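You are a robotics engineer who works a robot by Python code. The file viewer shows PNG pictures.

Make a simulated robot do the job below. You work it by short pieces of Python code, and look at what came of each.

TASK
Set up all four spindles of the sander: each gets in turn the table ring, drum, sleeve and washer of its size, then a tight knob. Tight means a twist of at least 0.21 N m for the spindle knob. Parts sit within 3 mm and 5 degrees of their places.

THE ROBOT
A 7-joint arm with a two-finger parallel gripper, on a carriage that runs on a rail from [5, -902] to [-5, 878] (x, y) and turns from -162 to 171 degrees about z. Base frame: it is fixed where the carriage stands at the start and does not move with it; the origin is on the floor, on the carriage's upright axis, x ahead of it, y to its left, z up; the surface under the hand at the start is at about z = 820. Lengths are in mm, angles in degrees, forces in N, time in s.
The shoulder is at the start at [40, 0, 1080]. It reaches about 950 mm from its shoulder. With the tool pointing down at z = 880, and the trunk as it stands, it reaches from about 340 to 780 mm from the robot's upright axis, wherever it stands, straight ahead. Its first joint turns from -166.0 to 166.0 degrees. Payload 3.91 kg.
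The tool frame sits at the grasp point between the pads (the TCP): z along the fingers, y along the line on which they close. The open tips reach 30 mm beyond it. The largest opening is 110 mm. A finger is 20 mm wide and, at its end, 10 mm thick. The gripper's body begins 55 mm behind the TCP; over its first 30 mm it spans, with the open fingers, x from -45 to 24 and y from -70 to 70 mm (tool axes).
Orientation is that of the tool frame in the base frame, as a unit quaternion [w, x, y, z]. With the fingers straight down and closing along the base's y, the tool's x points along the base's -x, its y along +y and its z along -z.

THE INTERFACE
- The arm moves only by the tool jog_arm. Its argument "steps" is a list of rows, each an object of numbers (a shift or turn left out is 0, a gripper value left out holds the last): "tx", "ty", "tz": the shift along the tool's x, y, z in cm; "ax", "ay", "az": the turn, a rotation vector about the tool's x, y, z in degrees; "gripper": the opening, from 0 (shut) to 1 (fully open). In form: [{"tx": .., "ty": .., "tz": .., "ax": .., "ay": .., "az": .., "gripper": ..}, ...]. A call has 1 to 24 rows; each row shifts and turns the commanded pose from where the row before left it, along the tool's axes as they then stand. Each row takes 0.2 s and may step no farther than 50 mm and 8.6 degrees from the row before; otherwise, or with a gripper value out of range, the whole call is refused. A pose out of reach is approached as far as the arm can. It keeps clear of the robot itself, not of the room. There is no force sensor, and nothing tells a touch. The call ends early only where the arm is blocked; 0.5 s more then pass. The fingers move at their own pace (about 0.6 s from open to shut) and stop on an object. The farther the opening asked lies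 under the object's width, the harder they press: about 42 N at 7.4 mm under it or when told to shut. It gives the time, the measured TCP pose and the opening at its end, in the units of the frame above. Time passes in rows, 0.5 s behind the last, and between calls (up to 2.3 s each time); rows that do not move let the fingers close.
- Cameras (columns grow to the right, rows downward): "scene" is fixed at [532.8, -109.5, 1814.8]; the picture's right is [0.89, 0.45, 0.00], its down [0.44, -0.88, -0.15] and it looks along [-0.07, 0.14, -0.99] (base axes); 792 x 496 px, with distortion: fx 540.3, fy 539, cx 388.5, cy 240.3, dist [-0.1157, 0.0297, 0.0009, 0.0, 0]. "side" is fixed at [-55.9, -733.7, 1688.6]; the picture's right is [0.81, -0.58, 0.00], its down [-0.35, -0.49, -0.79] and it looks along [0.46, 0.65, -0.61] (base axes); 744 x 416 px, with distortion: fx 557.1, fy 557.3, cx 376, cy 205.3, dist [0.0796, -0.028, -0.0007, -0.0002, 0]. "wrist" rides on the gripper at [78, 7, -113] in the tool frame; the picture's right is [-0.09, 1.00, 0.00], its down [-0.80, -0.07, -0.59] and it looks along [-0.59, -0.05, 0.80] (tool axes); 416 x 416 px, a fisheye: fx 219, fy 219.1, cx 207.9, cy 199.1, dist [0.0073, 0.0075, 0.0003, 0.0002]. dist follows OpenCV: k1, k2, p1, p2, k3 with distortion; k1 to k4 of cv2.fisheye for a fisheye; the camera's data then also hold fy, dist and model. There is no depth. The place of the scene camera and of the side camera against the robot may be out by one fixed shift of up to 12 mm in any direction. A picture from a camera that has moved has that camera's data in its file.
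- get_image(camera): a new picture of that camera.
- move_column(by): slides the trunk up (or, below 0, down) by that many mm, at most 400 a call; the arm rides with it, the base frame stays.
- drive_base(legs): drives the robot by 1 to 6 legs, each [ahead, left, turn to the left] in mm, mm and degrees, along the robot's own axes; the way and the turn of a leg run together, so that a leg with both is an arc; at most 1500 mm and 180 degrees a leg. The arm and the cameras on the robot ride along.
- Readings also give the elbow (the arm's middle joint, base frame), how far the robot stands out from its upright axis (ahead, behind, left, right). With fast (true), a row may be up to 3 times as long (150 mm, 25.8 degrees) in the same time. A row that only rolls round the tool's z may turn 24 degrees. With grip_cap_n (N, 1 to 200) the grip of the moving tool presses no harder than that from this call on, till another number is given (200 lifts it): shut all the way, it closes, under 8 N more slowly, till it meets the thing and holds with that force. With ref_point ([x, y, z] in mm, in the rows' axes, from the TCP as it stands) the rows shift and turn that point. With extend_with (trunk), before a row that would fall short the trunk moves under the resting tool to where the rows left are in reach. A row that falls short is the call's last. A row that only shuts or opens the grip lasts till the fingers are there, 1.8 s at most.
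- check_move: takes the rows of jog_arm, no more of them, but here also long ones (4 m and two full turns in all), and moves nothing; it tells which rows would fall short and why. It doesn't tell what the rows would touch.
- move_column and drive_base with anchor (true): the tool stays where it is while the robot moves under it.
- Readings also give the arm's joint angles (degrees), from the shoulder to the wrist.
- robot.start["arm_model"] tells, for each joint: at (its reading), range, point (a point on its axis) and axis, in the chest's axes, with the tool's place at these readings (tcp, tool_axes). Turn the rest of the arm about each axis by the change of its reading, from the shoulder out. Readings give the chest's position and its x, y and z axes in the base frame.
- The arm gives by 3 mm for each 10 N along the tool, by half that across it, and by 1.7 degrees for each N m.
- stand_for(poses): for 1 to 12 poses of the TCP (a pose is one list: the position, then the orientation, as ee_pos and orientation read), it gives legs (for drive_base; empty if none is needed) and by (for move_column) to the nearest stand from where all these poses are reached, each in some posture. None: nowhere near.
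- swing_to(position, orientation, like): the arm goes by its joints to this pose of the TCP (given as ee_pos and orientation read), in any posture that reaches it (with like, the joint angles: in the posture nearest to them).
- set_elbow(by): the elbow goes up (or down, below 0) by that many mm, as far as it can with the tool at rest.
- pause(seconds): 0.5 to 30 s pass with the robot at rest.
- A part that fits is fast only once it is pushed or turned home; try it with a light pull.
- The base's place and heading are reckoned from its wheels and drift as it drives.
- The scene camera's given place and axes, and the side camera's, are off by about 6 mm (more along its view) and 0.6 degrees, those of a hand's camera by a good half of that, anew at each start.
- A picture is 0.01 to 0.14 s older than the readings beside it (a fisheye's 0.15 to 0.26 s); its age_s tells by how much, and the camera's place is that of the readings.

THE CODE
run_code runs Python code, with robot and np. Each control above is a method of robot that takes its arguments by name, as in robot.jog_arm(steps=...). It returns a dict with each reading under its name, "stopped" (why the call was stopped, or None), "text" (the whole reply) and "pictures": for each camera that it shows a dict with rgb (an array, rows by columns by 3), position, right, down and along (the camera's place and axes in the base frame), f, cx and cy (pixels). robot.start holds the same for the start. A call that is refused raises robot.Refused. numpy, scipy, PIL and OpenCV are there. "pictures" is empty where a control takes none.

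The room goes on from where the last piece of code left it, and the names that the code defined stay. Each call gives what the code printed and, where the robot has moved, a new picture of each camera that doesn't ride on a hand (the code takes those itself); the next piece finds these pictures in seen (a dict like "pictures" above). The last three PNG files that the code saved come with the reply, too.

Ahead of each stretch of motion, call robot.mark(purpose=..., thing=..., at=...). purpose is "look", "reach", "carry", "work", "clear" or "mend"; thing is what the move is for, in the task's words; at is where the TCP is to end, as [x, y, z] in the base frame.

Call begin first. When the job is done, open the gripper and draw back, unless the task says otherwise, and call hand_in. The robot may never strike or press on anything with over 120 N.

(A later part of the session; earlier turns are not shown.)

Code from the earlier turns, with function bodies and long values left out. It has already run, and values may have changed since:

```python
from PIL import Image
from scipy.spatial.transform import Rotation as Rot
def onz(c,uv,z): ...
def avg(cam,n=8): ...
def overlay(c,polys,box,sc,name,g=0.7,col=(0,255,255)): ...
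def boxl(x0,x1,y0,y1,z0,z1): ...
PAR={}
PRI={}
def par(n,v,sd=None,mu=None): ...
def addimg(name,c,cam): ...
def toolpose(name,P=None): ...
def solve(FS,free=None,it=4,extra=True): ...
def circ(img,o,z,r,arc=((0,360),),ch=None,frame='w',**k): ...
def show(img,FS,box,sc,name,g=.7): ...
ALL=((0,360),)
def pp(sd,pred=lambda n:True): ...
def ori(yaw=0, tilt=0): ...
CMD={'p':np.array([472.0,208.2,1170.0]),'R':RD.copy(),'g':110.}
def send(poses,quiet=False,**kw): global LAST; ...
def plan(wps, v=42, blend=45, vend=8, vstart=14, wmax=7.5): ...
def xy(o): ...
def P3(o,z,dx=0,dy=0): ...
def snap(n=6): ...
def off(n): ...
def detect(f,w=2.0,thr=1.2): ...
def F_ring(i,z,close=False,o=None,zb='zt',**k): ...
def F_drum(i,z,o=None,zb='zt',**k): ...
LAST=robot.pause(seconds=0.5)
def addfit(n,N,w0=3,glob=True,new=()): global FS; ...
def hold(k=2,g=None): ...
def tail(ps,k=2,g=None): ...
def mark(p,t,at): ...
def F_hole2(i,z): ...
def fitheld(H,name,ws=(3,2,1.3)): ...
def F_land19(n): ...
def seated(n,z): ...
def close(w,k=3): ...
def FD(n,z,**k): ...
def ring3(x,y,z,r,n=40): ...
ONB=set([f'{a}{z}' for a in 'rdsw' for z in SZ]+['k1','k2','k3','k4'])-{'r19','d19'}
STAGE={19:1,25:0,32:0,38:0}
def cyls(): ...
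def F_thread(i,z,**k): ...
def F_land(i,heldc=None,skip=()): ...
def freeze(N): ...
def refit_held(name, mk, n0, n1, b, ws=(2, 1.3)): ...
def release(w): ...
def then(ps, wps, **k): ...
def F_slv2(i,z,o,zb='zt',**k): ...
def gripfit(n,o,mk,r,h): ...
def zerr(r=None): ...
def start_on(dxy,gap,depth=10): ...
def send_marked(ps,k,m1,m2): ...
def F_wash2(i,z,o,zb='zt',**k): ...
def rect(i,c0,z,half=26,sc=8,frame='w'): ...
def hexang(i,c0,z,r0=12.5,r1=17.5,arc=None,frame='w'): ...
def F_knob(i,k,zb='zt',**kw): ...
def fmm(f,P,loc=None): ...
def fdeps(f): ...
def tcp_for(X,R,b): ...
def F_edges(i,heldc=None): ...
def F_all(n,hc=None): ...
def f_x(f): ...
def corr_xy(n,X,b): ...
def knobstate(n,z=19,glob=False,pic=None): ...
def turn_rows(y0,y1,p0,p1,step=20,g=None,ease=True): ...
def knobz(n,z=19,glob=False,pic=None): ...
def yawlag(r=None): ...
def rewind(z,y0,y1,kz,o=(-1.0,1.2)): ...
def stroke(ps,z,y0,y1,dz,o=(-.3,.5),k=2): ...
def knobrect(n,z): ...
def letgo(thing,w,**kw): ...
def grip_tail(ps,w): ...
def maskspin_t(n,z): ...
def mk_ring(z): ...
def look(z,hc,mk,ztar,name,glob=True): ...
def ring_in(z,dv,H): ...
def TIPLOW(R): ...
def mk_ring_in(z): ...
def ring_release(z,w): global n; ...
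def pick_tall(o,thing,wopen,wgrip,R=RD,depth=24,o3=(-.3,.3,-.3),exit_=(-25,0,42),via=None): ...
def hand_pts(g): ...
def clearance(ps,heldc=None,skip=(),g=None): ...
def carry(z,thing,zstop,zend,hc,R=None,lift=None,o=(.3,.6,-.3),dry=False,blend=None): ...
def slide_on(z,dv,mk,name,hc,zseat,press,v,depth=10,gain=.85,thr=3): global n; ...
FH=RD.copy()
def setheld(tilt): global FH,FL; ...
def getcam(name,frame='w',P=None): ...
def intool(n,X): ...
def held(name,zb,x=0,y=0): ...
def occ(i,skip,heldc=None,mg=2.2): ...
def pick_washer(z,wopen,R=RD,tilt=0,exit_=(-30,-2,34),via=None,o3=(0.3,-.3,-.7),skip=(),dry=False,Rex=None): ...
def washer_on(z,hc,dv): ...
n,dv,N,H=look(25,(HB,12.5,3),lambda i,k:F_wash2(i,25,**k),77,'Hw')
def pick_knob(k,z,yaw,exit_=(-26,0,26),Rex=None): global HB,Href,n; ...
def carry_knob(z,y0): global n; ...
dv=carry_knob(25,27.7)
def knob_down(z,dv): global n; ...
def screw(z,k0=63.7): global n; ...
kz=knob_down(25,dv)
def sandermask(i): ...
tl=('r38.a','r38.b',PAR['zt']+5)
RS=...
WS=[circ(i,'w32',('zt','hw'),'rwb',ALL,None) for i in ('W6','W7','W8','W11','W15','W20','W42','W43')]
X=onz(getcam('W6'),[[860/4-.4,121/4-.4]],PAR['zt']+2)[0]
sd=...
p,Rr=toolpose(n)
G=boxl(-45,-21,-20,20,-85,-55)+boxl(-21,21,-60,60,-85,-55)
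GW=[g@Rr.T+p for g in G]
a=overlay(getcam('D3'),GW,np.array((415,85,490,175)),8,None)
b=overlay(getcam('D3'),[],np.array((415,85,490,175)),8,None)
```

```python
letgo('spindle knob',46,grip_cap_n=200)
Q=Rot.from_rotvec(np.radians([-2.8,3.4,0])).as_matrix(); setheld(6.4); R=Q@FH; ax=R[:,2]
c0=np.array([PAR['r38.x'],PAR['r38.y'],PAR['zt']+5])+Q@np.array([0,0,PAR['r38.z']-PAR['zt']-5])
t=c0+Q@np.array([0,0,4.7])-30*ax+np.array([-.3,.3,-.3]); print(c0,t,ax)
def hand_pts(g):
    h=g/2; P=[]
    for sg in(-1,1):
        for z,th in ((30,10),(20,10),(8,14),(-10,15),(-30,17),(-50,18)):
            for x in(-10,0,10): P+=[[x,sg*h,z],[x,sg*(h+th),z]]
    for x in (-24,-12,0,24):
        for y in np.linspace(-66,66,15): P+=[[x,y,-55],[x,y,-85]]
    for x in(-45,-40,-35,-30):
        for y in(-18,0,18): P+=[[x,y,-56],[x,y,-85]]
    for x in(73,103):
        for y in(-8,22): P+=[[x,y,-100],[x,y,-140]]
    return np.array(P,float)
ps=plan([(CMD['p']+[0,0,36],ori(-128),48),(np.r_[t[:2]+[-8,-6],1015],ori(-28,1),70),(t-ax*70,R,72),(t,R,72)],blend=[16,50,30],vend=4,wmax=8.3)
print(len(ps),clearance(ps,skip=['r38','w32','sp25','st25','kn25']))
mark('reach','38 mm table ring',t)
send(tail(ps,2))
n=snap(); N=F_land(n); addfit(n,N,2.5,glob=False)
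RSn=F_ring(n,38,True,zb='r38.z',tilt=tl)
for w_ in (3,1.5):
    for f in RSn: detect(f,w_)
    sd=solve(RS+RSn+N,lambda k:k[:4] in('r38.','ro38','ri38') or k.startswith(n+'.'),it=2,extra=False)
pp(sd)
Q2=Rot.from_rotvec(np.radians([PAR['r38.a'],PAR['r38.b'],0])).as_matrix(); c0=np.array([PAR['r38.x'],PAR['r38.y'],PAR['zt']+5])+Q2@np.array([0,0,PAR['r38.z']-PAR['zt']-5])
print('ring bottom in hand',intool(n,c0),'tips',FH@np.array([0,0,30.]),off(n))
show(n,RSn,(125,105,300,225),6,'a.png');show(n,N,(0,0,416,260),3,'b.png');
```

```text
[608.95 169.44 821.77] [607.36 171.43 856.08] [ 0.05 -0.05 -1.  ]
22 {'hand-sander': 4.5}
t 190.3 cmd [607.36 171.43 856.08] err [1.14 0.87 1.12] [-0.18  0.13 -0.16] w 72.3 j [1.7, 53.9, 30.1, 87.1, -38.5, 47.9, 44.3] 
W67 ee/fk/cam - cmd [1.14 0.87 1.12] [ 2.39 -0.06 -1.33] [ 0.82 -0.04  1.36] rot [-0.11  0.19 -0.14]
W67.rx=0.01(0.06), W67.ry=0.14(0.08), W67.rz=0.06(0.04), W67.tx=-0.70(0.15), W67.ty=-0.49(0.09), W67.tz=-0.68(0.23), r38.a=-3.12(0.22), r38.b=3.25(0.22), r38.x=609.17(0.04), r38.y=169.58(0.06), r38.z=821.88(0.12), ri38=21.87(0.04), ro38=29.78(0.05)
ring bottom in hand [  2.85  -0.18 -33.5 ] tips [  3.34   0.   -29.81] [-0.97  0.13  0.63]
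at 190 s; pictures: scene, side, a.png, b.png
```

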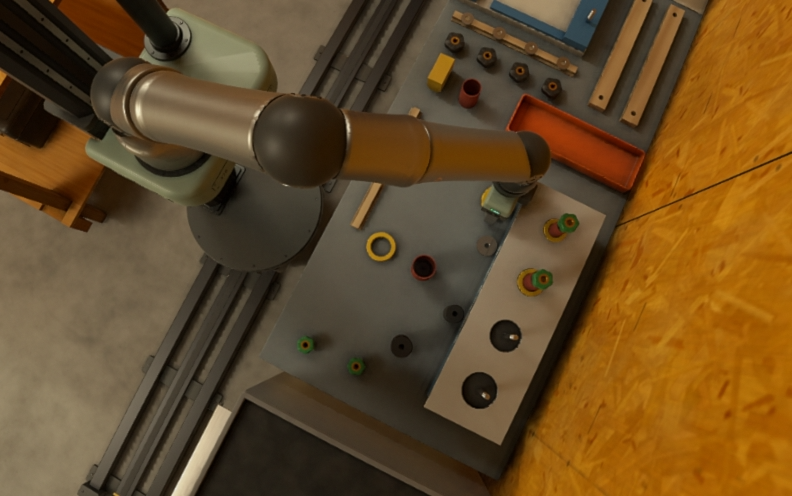

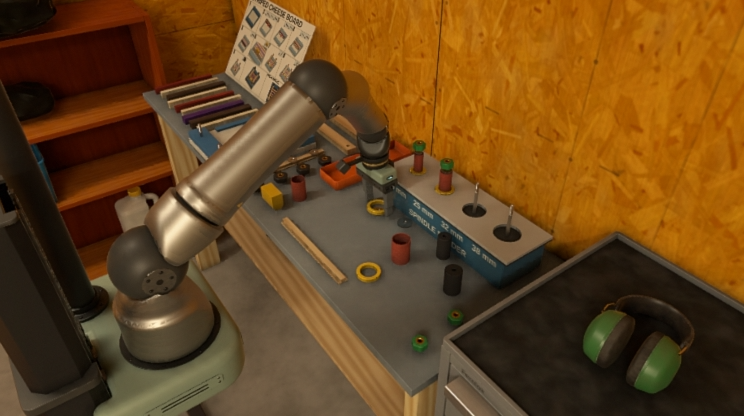

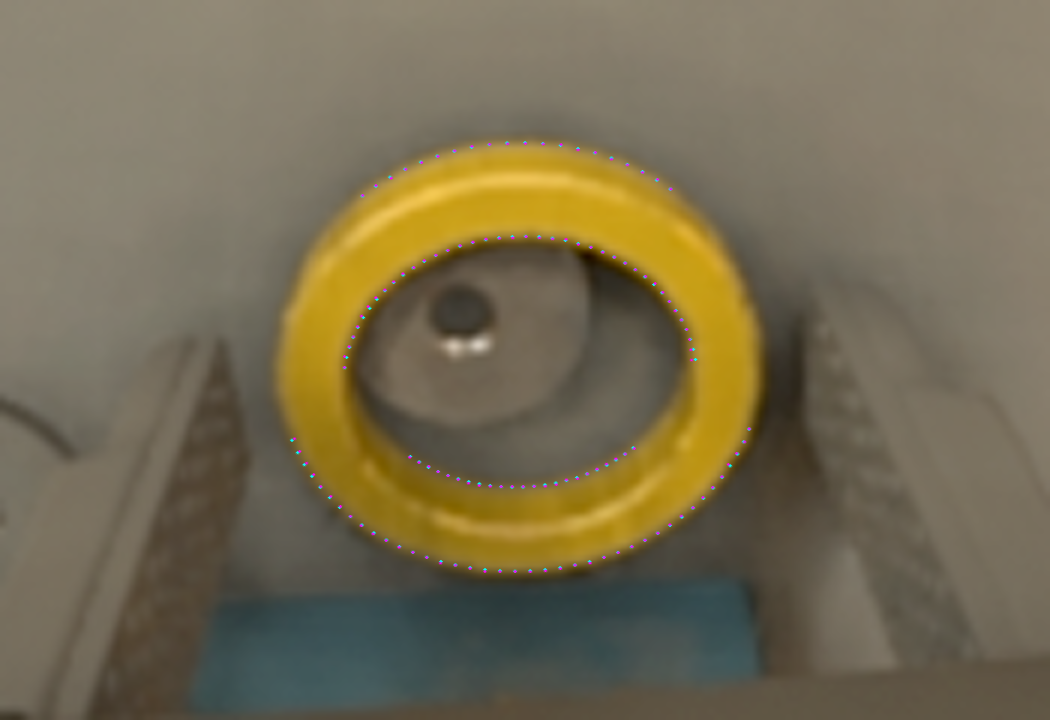

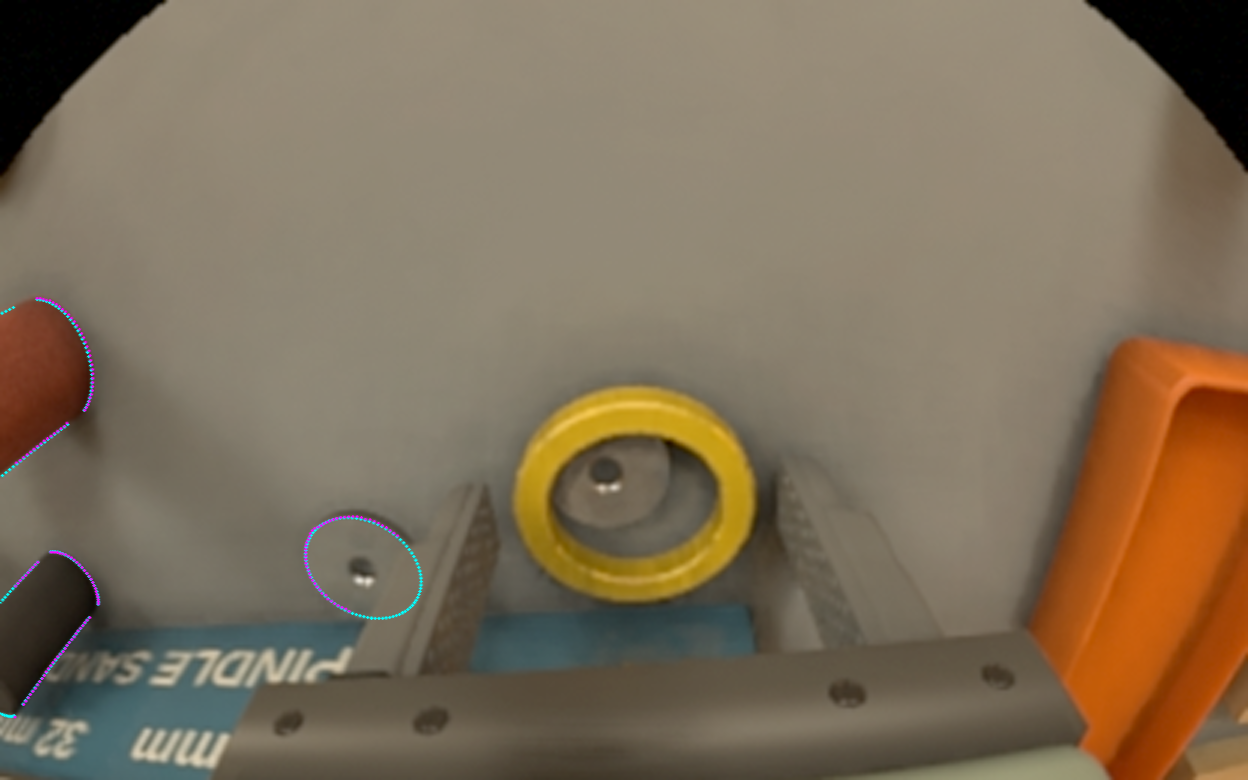

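```python
b0=intool(n,c0)
send(hold(1,55.)+hold(1))
n=snap(); ONB.discard('r38'); Href=n
k=held('Hr',b0[2],b0[0],0); PRI['Hr.z']=(b0[2],.3); k['tilt']=('Hr.a','Hr.b',b0[2]); H=mk_ring(38)(n,k); fitheld(H,'Hr')
HB=np.array([PAR['Hr.x'],PAR['Hr.y'],PAR['Hr.z']]); tiltb=PAR['Hr.b']
show(n,H,(125,105,300,225),6,'b.png')
assert 57<LAST['gripper_width']<60.5 and abs(tiltb)<1.5 and abs(PAR['Hr.a'])<1.5
R=FH.copy()
lift=[(CMD['p']+[-14,0,40],),(CMD['p']+[-16,-10,170],R)]
carry(38,'38 mm table ring',4,-6,(29.8,9),R=R,lift=lift,blend=[20,70,22],o=(-.6,0,-.3))
n,dv,N,H=look(38,(HB,30,9),mk_ring(38),0,'Hr')
show(n,N+H+[circ(n,'h38','zs','rh38')],(125,105,300,230),6,'a.png');show(n,N,(0,0,416,260),3,'c.png');
```

```text
t 191.3 cmd [607.36 171.43 856.08] err [0.64 0.57 1.02] [-0.18  0.13 -0.16] w 57.6 j [1.7, 53.9, 30.1, 87.2, -38.5, 47.8, 44.3] 
W68 ee/fk/cam - cmd [0.64 0.57 1.02] [ 1.89  0.16 -1.77] [ 0.39 -0.33  1.24] rot [-0.1   0.2  -0.12]
Hr.a=0.84(0.33), Hr.b=-0.88(0.27), Hr.x=3.05(0.17), Hr.y=0.12(0.08), Hr.z=-33.29(0.25)
19 clearance {'hand-w32': 11.3, 'hand-sander': 6.1, 'part-w32': 7.1, 'part-sander': 3.7}
t 195.3 cmd [ 712.08 -153.09  945.63] err [ 0.92  1.29 -0.73] [ 0.01 -0.02 -0.23] w 57.6 j [29.9, 58.0, 34.3, 62.6, -31.5, 61.3, 3.2] 
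W69 ee/fk/cam - cmd [ 0.92  1.29 -0.73] [ 1.47 -0.14 -1.48] [-0.86  0.67  0.24] rot [-0.02  0.01 -0.18]
Hr.a=0.85(0.33), Hr.b=-0.71(0.27), Hr.x=2.96(0.17), Hr.y=0.12(0.08), Hr.z=-33.15(0.25)
Hr.a=0.94(0.30), Hr.b=-0.26(0.28), Hr.x=2.96(0.18), Hr.y=0.10(0.07), Hr.z=-33.26(0.25)
HB [  3.05   0.12 -33.29] now [  3.05   0.1  -33.29] needed move [-0.13 -0.09 -3.51] off [-0.74 -0.29  0.17] [-0.01 -0.07 -0.07]
at 195 s; pictures: scene, side, b.png, a.png, c.png
```

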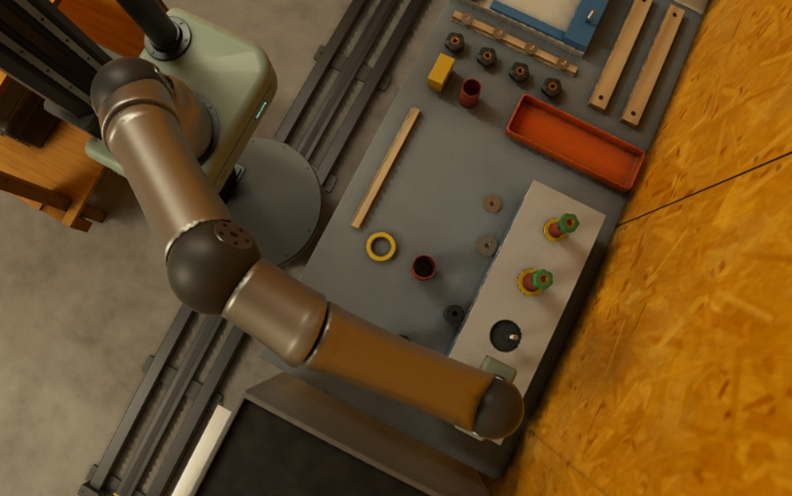

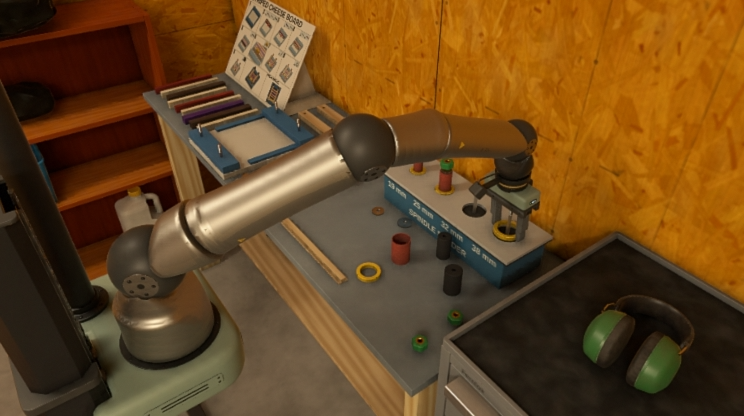

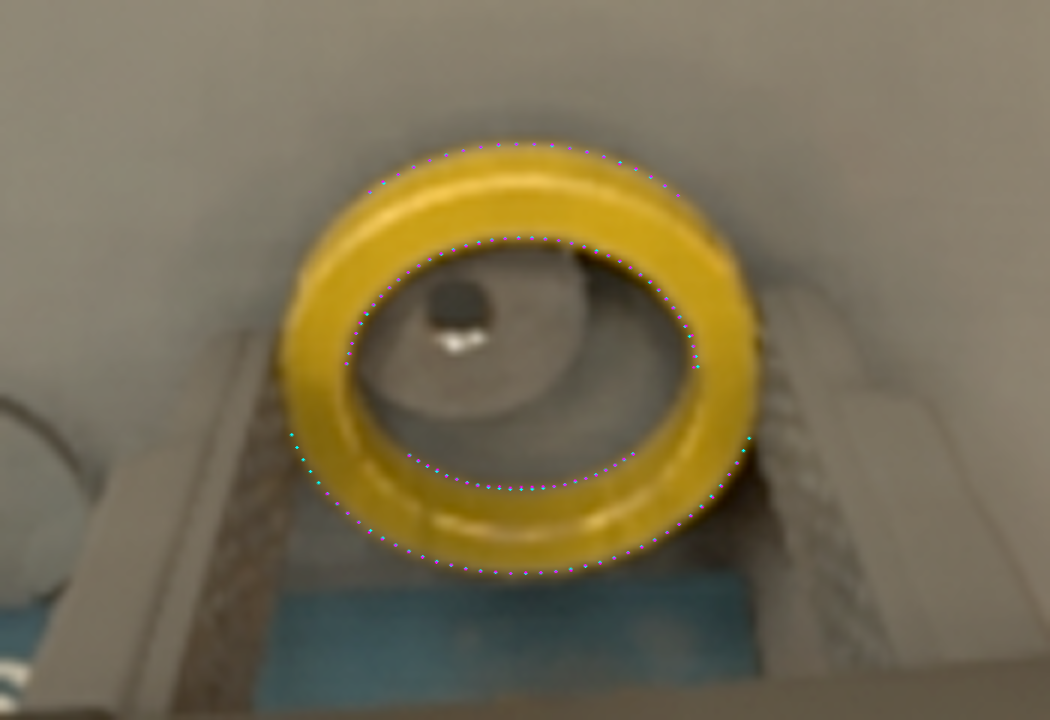

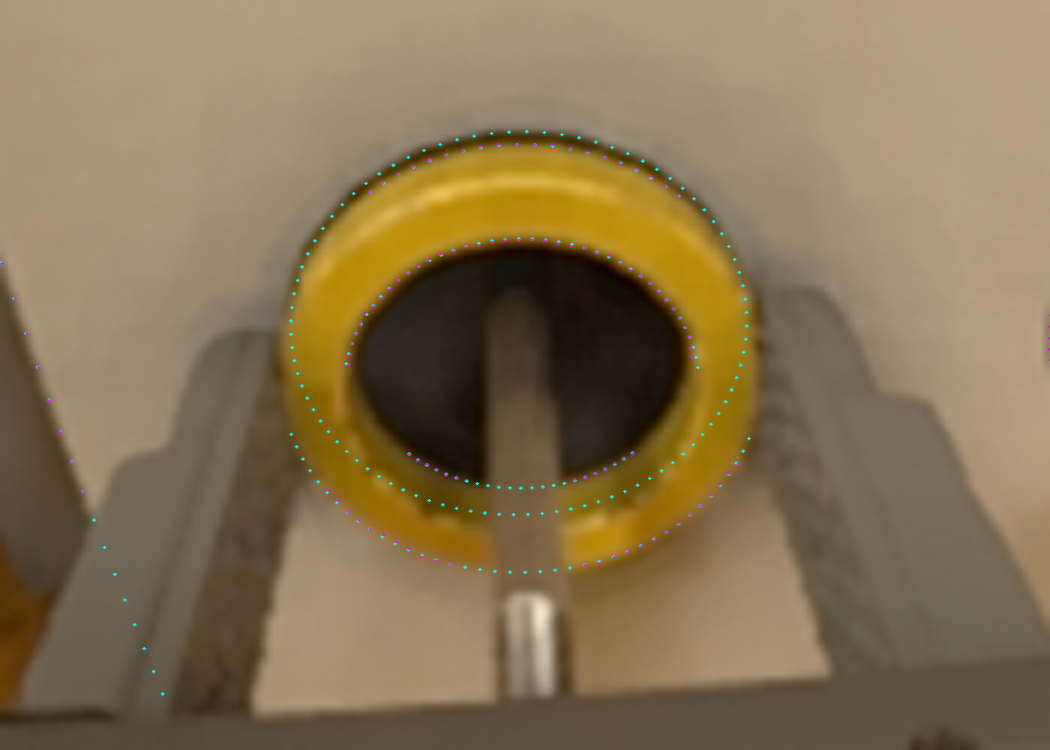

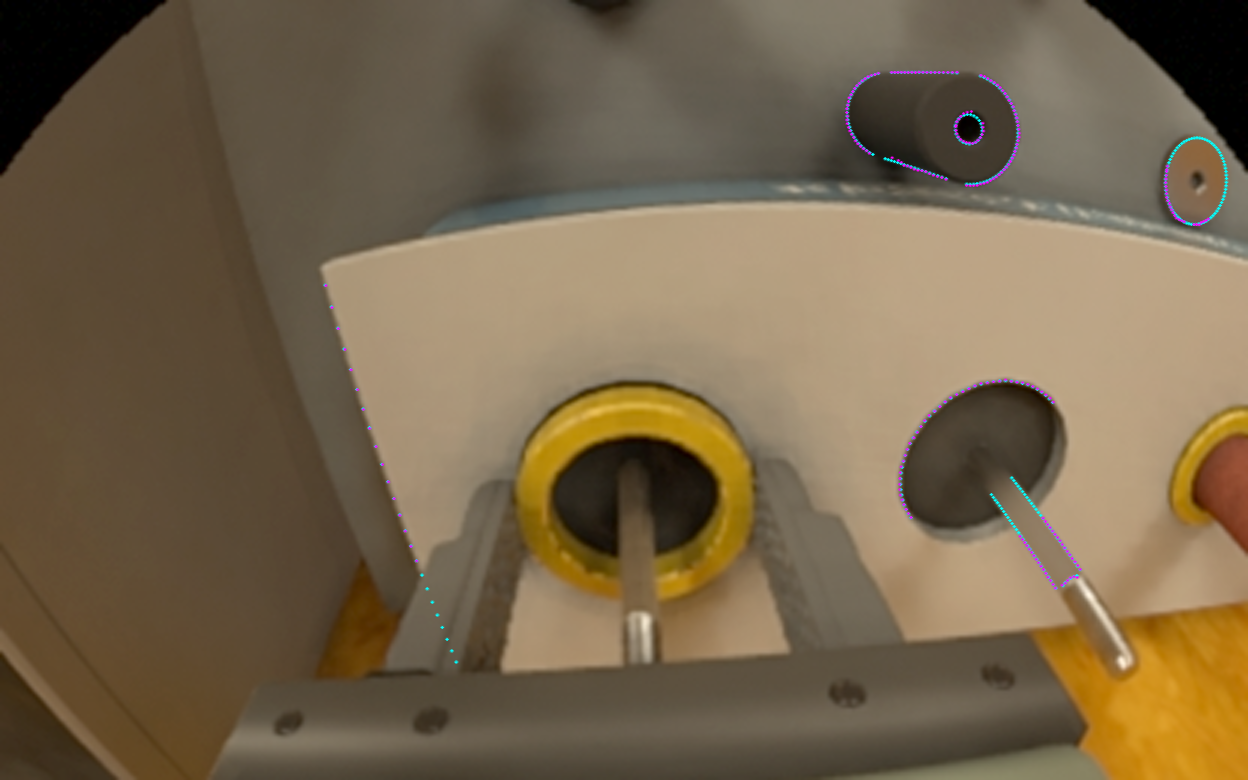

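```python
n=ring_in(38,dv,H)
e=corr_xy(n,P3('h38',PAR['zs']),HB)
if e[2]>1.7 and abs(PAR['Hr.b'])<1.5 and abs(PAR['Hr.a'])<1.8:
    ok=ring_release(38,70); print(ok)
```

```text
t 196.4 cmd [ 711.95 -153.18  938.72] err [0.55 1.38 1.48] [ 0.01 -0.14 -0.23] w 57.6 j [29.9, 58.2, 34.2, 62.9, -31.6, 60.8, 3.3] 
W70 ee/fk/cam - cmd [0.55 1.38 1.48] [1.34 0.35 1.45] [-0.07  0.21  3.08] rot [-0.   -0.07 -0.19]
Hr.a=0.84(0.34), Hr.b=-0.71(0.27), Hr.x=2.98(0.20), Hr.y=0.12(0.08), Hr.z=-33.18(0.27)
Hr.a=0.97(0.32), Hr.b=-0.16(0.28), Hr.x=3.08(0.21), Hr.y=0.11(0.08), Hr.z=-33.35(0.27)
rim minus ring bottom [0.39 0.17 1.08] [-0.3  -0.1  -2.13]
at 196 s; pictures: scene, side, a.png
```

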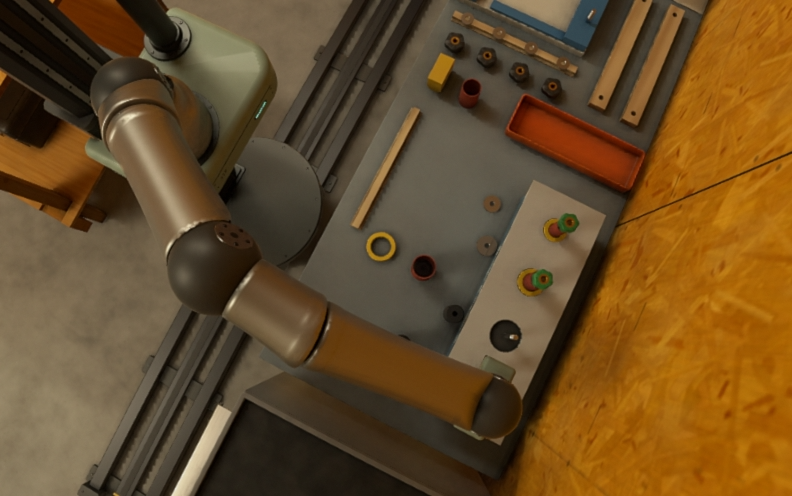

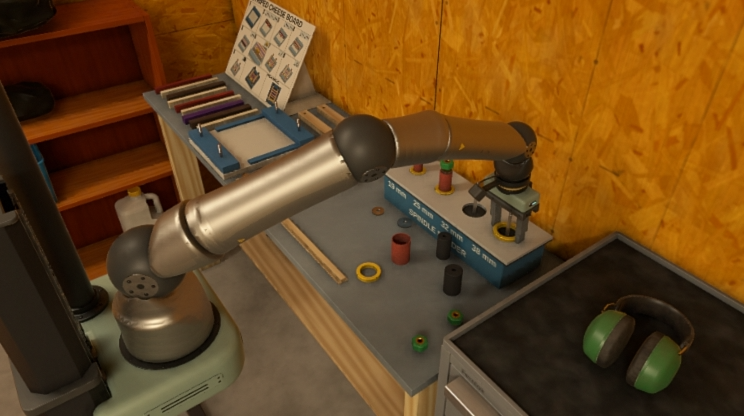

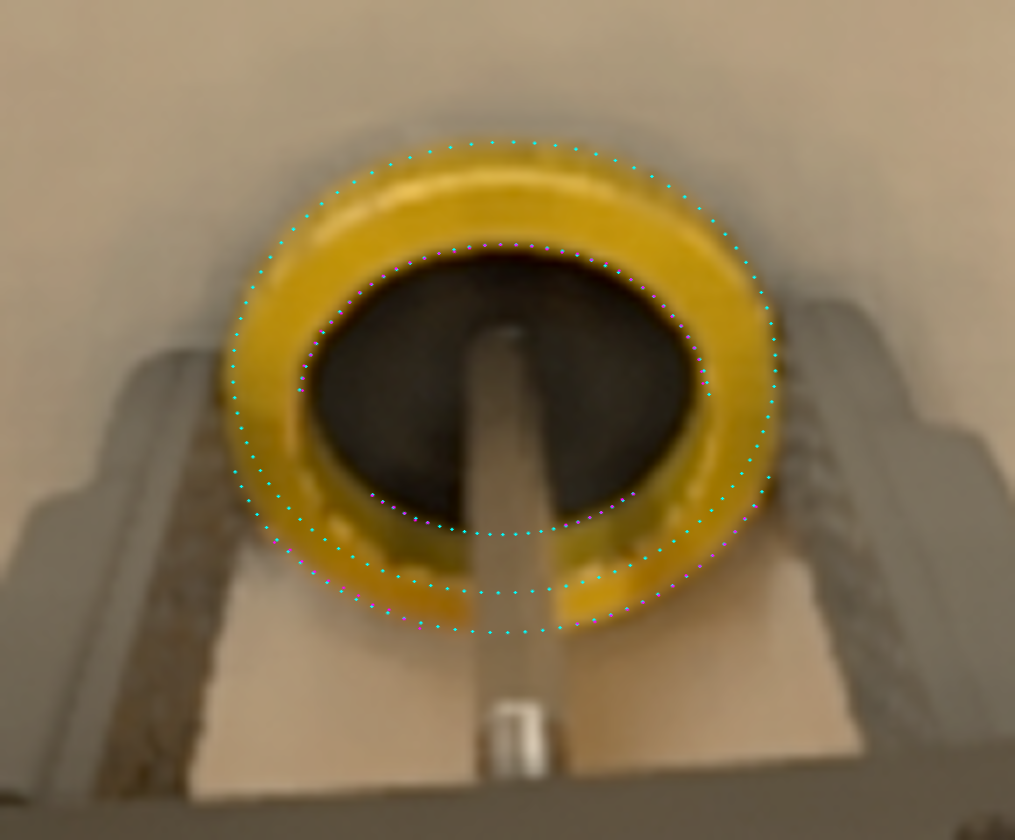

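```python
ok=ring_release(38,70); print(ok)
```

```text
W71 ee/fk/cam - cmd [0.05 1.28 1.48] [0.46 0.68 0.5 ] [-0.28 -0.06  2.44] rot [-0.03 -0.15 -0.14]
R38.a=-0.20(0.34), R38.b=-0.60(0.40), R38.x=715.88(0.28), R38.y=-152.86(0.08), R38.z=902.07(0.43)
ring bottom below rim -6.585070642178721 [ 0.1  -0.05]
True
at 197 s; pictures: scene, side, b.png
```

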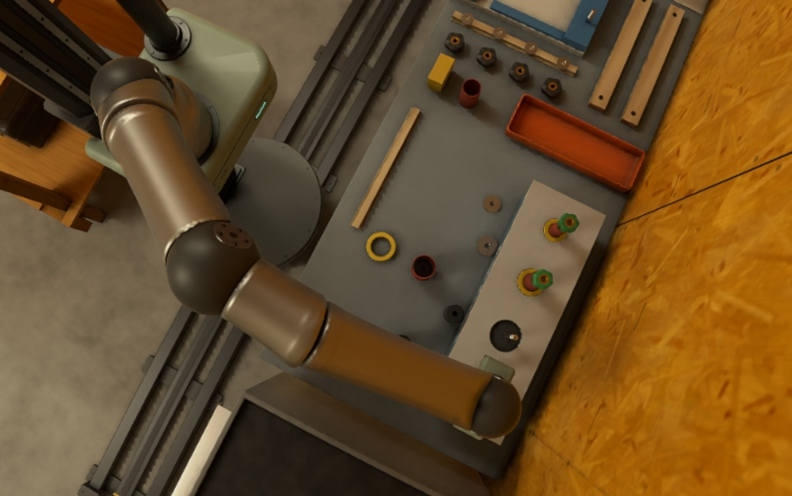

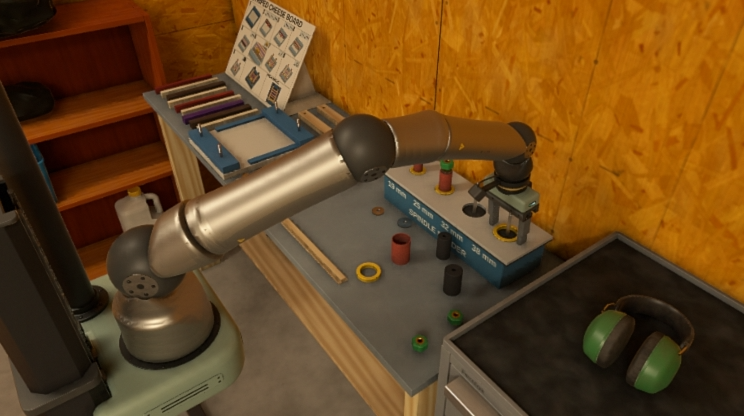

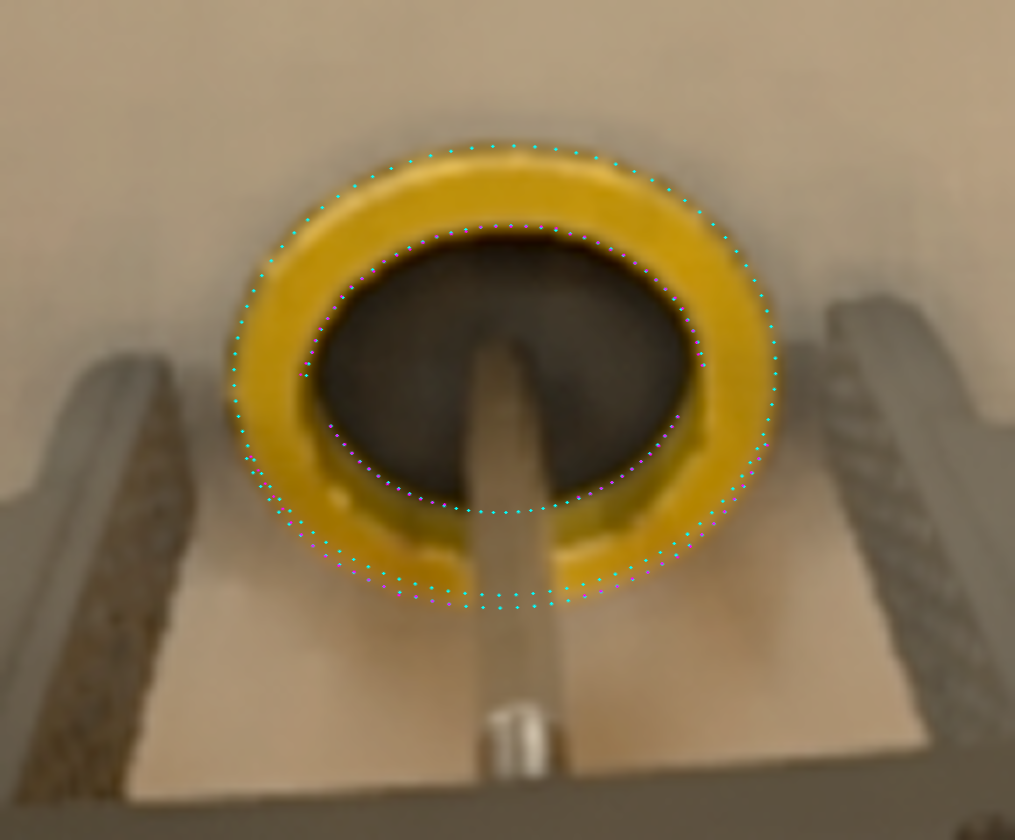

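```python
setheld(0)
pick_tall('d38','38 mm drum',54,33,o3=(-.6,0,-.3),exit_=(-22,0,44))
n=snap(); ONB.discard('d38')
HB,N,G,sd=gripfit(n,'d38',lambda i,g:F_drum(i,38,o=g),19,58); Href=n
show(n,N+G,(140,100,285,230),6,'b.png')
assert 35<LAST['gripper_width']<39 and abs(HB[0])<3
carry(38,'38 mm drum',81,-6,(19,58),lift=[(CMD['p']+[4,0,172],)],blend=[90,22],o=(-.6,-.2,-.3))
n,dv,N,H=look(38,(HB,19,58),lambda i,k:F_drum(i,38,**k),77,'Hd')
show(n,N+H,(140,90,285,230),6,'a.png');show(n,N,(0,0,416,260),3,'c.png');
```

```text
t 200.3 cmd [ 569.13 -148.99  883.66] err [ 0.57 -0.21 -0.96] [-0.11  0.11 -0.23] w 37.1 j [39.3, 47.6, 33.4, 96.3, -34.2, 46.7, 9.9] 
W72 ee/fk/cam - cmd [ 0.57 -0.21 -0.96] [ 0.27 -0.72 -1.01] [-0.88 -1.14  0.57] rot [-0.15  0.13 -0.19]
bottom in hand [  0.23   0.16 -62.64] off [-0.32  0.21  1.04] [-0.06  0.23 -0.17] [np.float64(0.04), np.float64(0.02), np.float64(0.14), np.float64(0.22)]
13 clearance {}
t 203.1 cmd [ 714.98 -153.06 1052.  ] err [ 0.62 -0.74  1.5 ] [-0.11  0.11 -0.23] w 37.1 j [25.0, 57.7, 34.8, 43.3, -29.1, 85.0, -1.6] 
W73 ee/fk/cam - cmd [ 0.62 -0.74  1.5 ] [ 0.96 -0.78  0.5 ] [-0.45  0.12  1.69] rot [-0.12  0.12 -0.19]
Hd.a=0.25(0.16), Hd.b=-0.15(0.22), Hd.x=0.14(0.13), Hd.y=0.22(0.09), Hd.z=-62.55(0.25)
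Hd.a=0.24(0.15), Hd.b=-0.34(0.23), Hd.x=0.33(0.14), Hd.y=0.24(0.08), Hd.z=-62.75(0.25)
HB [  0.23   0.16 -62.64] now [  0.42   0.18 -62.64] needed move [ 0.    0.83 -4.47] off [-0.56  0.52 -0.77] [-0.13  0.11 -0.13]
at 203 s; pictures: scene, side, b.png, a.png, c.png
```

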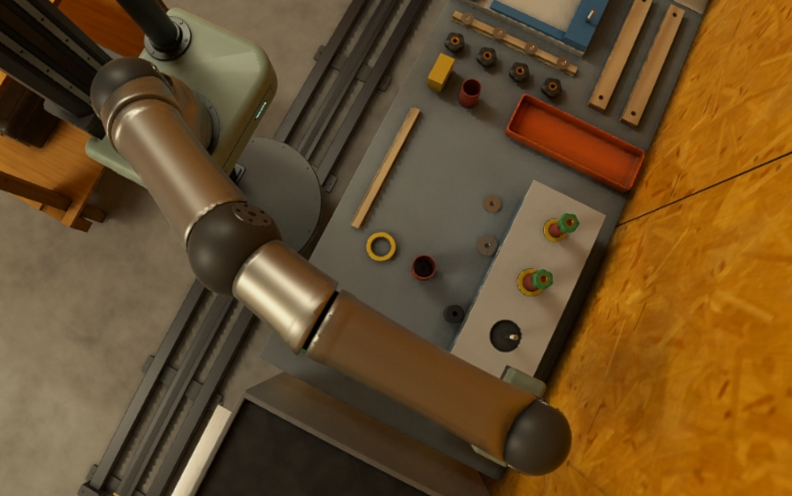

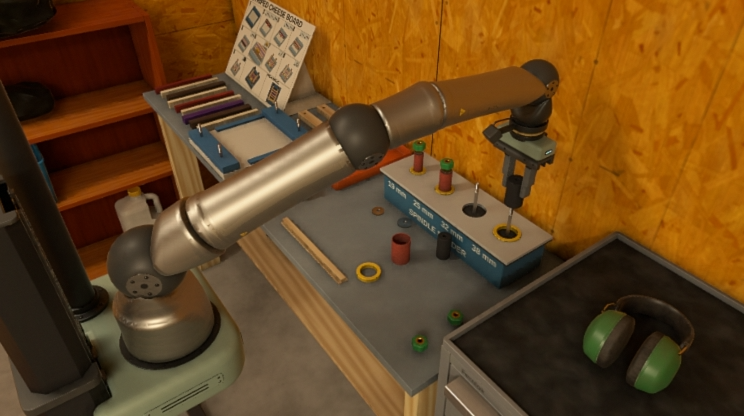

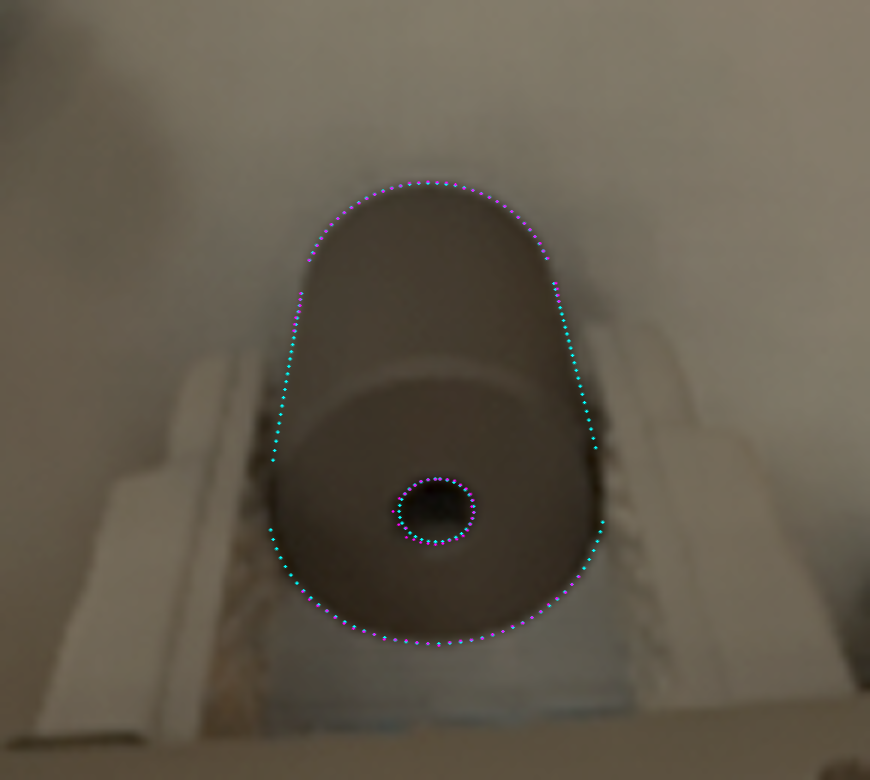

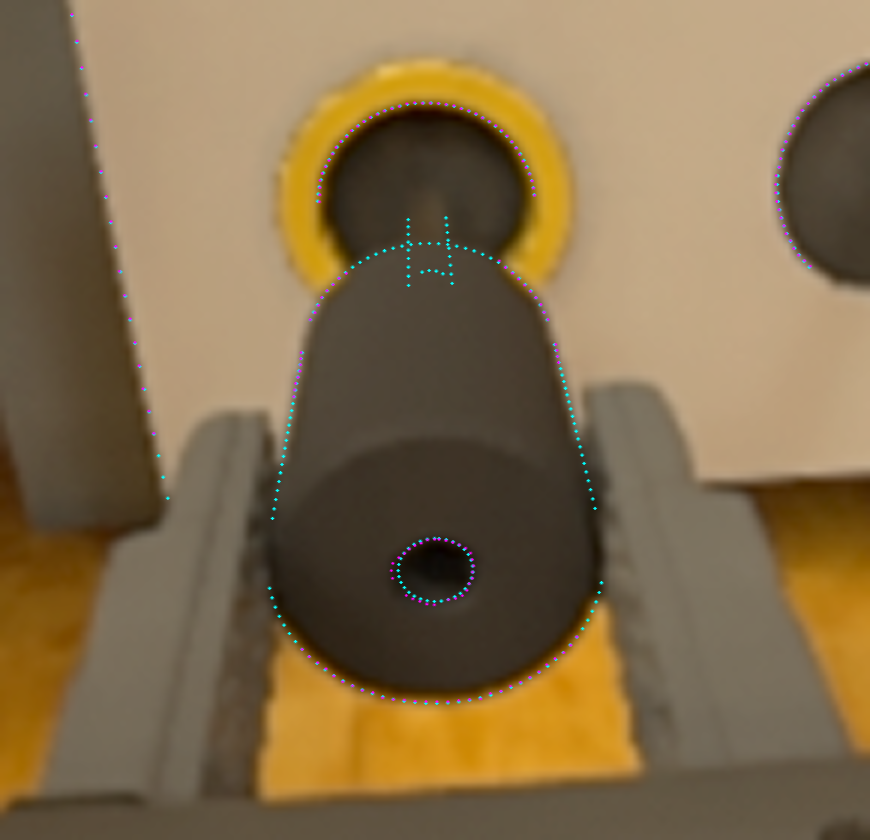

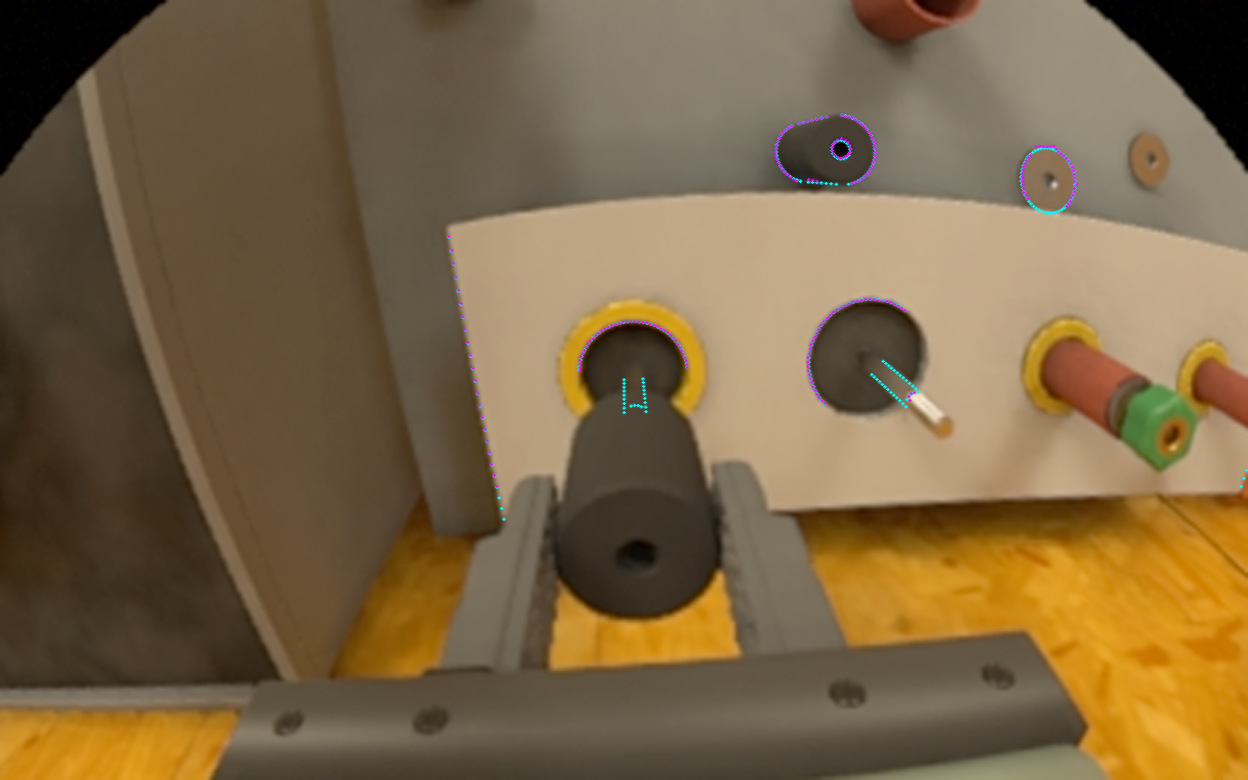

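```python
ok=slide_on(38,dv,lambda i,k:F_drum(i,38,**k),'Hd',(19,58),-6,2.2,18,gain=.75)
if ok and abs(corr_xy(n,P3('h38',PAR['zs']-6),HB)[2])<1.5:
    import shutil; shutil.copy('a.png','c.png')
    STAGE[38]=2
    letgo('38 mm drum',56)
    pick_tall('s38','38 mm sleeve',58,37.5,depth=22,o3=(-.5,.3,-.3),exit_=(-38,0,38))
    n=snap(); ONB.discard('s38')
    HB,N,G,sd=gripfit(n,'s38',lambda i,g:F_slv2(i,38,g),21.2,58); Href=n
    pp(sd,lambda k:k in('hs','so38','si38'))
    show(n,N+G,(140,100,285,230),6,'b.png')
    assert 39<LAST['gripper_width']<43.5 and abs(HB[0])<3
    carry(38,'38 mm sleeve',58,-6,(21.2,58),o=(-.6,.1,-.3))
    n,dv,N,H=look(38,(HB,21.2,58),lambda i,k:F_slv2(i,38,**k),53,'Hs')
    show(n,N+H,(140,90,285,230),6,'a.png')
```

```text
t 204.4 cmd [ 714.98 -152.44 1037.53] err [ 0.82 -0.36 -0.33] [-0.11  0.11 -0.23] w 37.1 j [26.1, 58.4, 36.9, 45.5, -31.1, 83.3, -0.4] 
W74 ee/fk/cam - cmd [ 0.82 -0.36 -0.33] [ 0.56  0.08 -0.46] [-1.22 -0.8   0.23] rot [-0.11  0.16 -0.18]
Hd.a=0.24(0.15), Hd.b=-0.34(0.23), Hd.x=0.33(0.14), Hd.y=0.24(0.08), Hd.z=-62.75(0.25)
Hd.a=0.26(0.16), Hd.b=-0.33(0.25), Hd.x=0.31(0.16), Hd.y=0.21(0.08), Hd.z=-62.72(0.25)
z error -0.3930294899339515
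t 205.8 cmd [ 714.98 -152.44  963.1 ] err [0.62 0.14 3.2 ] [-0.23 -0.11 -0.23] w 37.1 j [26.9, 61.1, 34.8, 52.0, -31.5, 74.4, 1.3] 
W75 ee/fk/cam - cmd [0.62 0.14 3.2 ] [ 0.52 -0.38  1.88] [-0.33  0.41  4.87] rot [-0.23 -0.   -0.23]
seat minus part bottom [ 0.15 -0.3  -0.84] off [-0.43 -0.17 -3.04]
t 209.9 cmd [541.49  -7.24 885.68] err [-0.59  1.54  2.62] [-0.11  0.11 -0.34] w 41.3 j [26.7, 42.2, 34.2, 106.8, -34.6, 41.9, 27.5] 
W76 ee/fk/cam - cmd [-0.59  1.54  2.62] [0.11 1.83 1.09] [-1.75  0.66  2.75] rot [-0.12  0.14 -0.29]
bottom in hand [  0.14   0.33 -67.18] off [-0.3  -1.99 -1.48] [-0.17  0.11 -0.25] [np.float64(0.02), np.float64(0.18), np.float64(-0.0), np.float64(0.0)]
hs=57.37(0.10), si38=18.74(0.12), so38=21.05(0.03)
15 clearance {'part-st38': 1.7}
t 213.0 cmd [ 715.09 -152.98 1033.54] err [ 0.81 -1.22 -1.24] [-0.11  0.11 -0.34] w 41.3 j [26.1, 58.5, 36.0, 45.9, -30.4, 82.5, -0.6] 
W77 ee/fk/cam - cmd [ 0.81 -1.22 -1.24] [ 0.53 -1.6  -1.87] [-1.02 -1.7  -0.15] rot [-0.07  0.16 -0.27]
Hs.a=0.33(0.15), Hs.b=0.01(0.13), Hs.x=-0.10(0.13), Hs.y=0.44(0.09), Hs.z=-67.00(0.21)
Hs.a=0.30(0.15), Hs.b=0.21(0.14), Hs.x=-0.41(0.14), Hs.y=0.39(0.10), Hs.z=-66.69(0.21)
HB [  0.14   0.33 -67.18] now [ -0.17   0.28 -67.18] needed move [ 0.3   1.19 -3.64] off [-0.75  1.19  1.06] [-0.05  0.14 -0.24]
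at 213 s; pictures: scene, side, c.png, b.png, a.png
```

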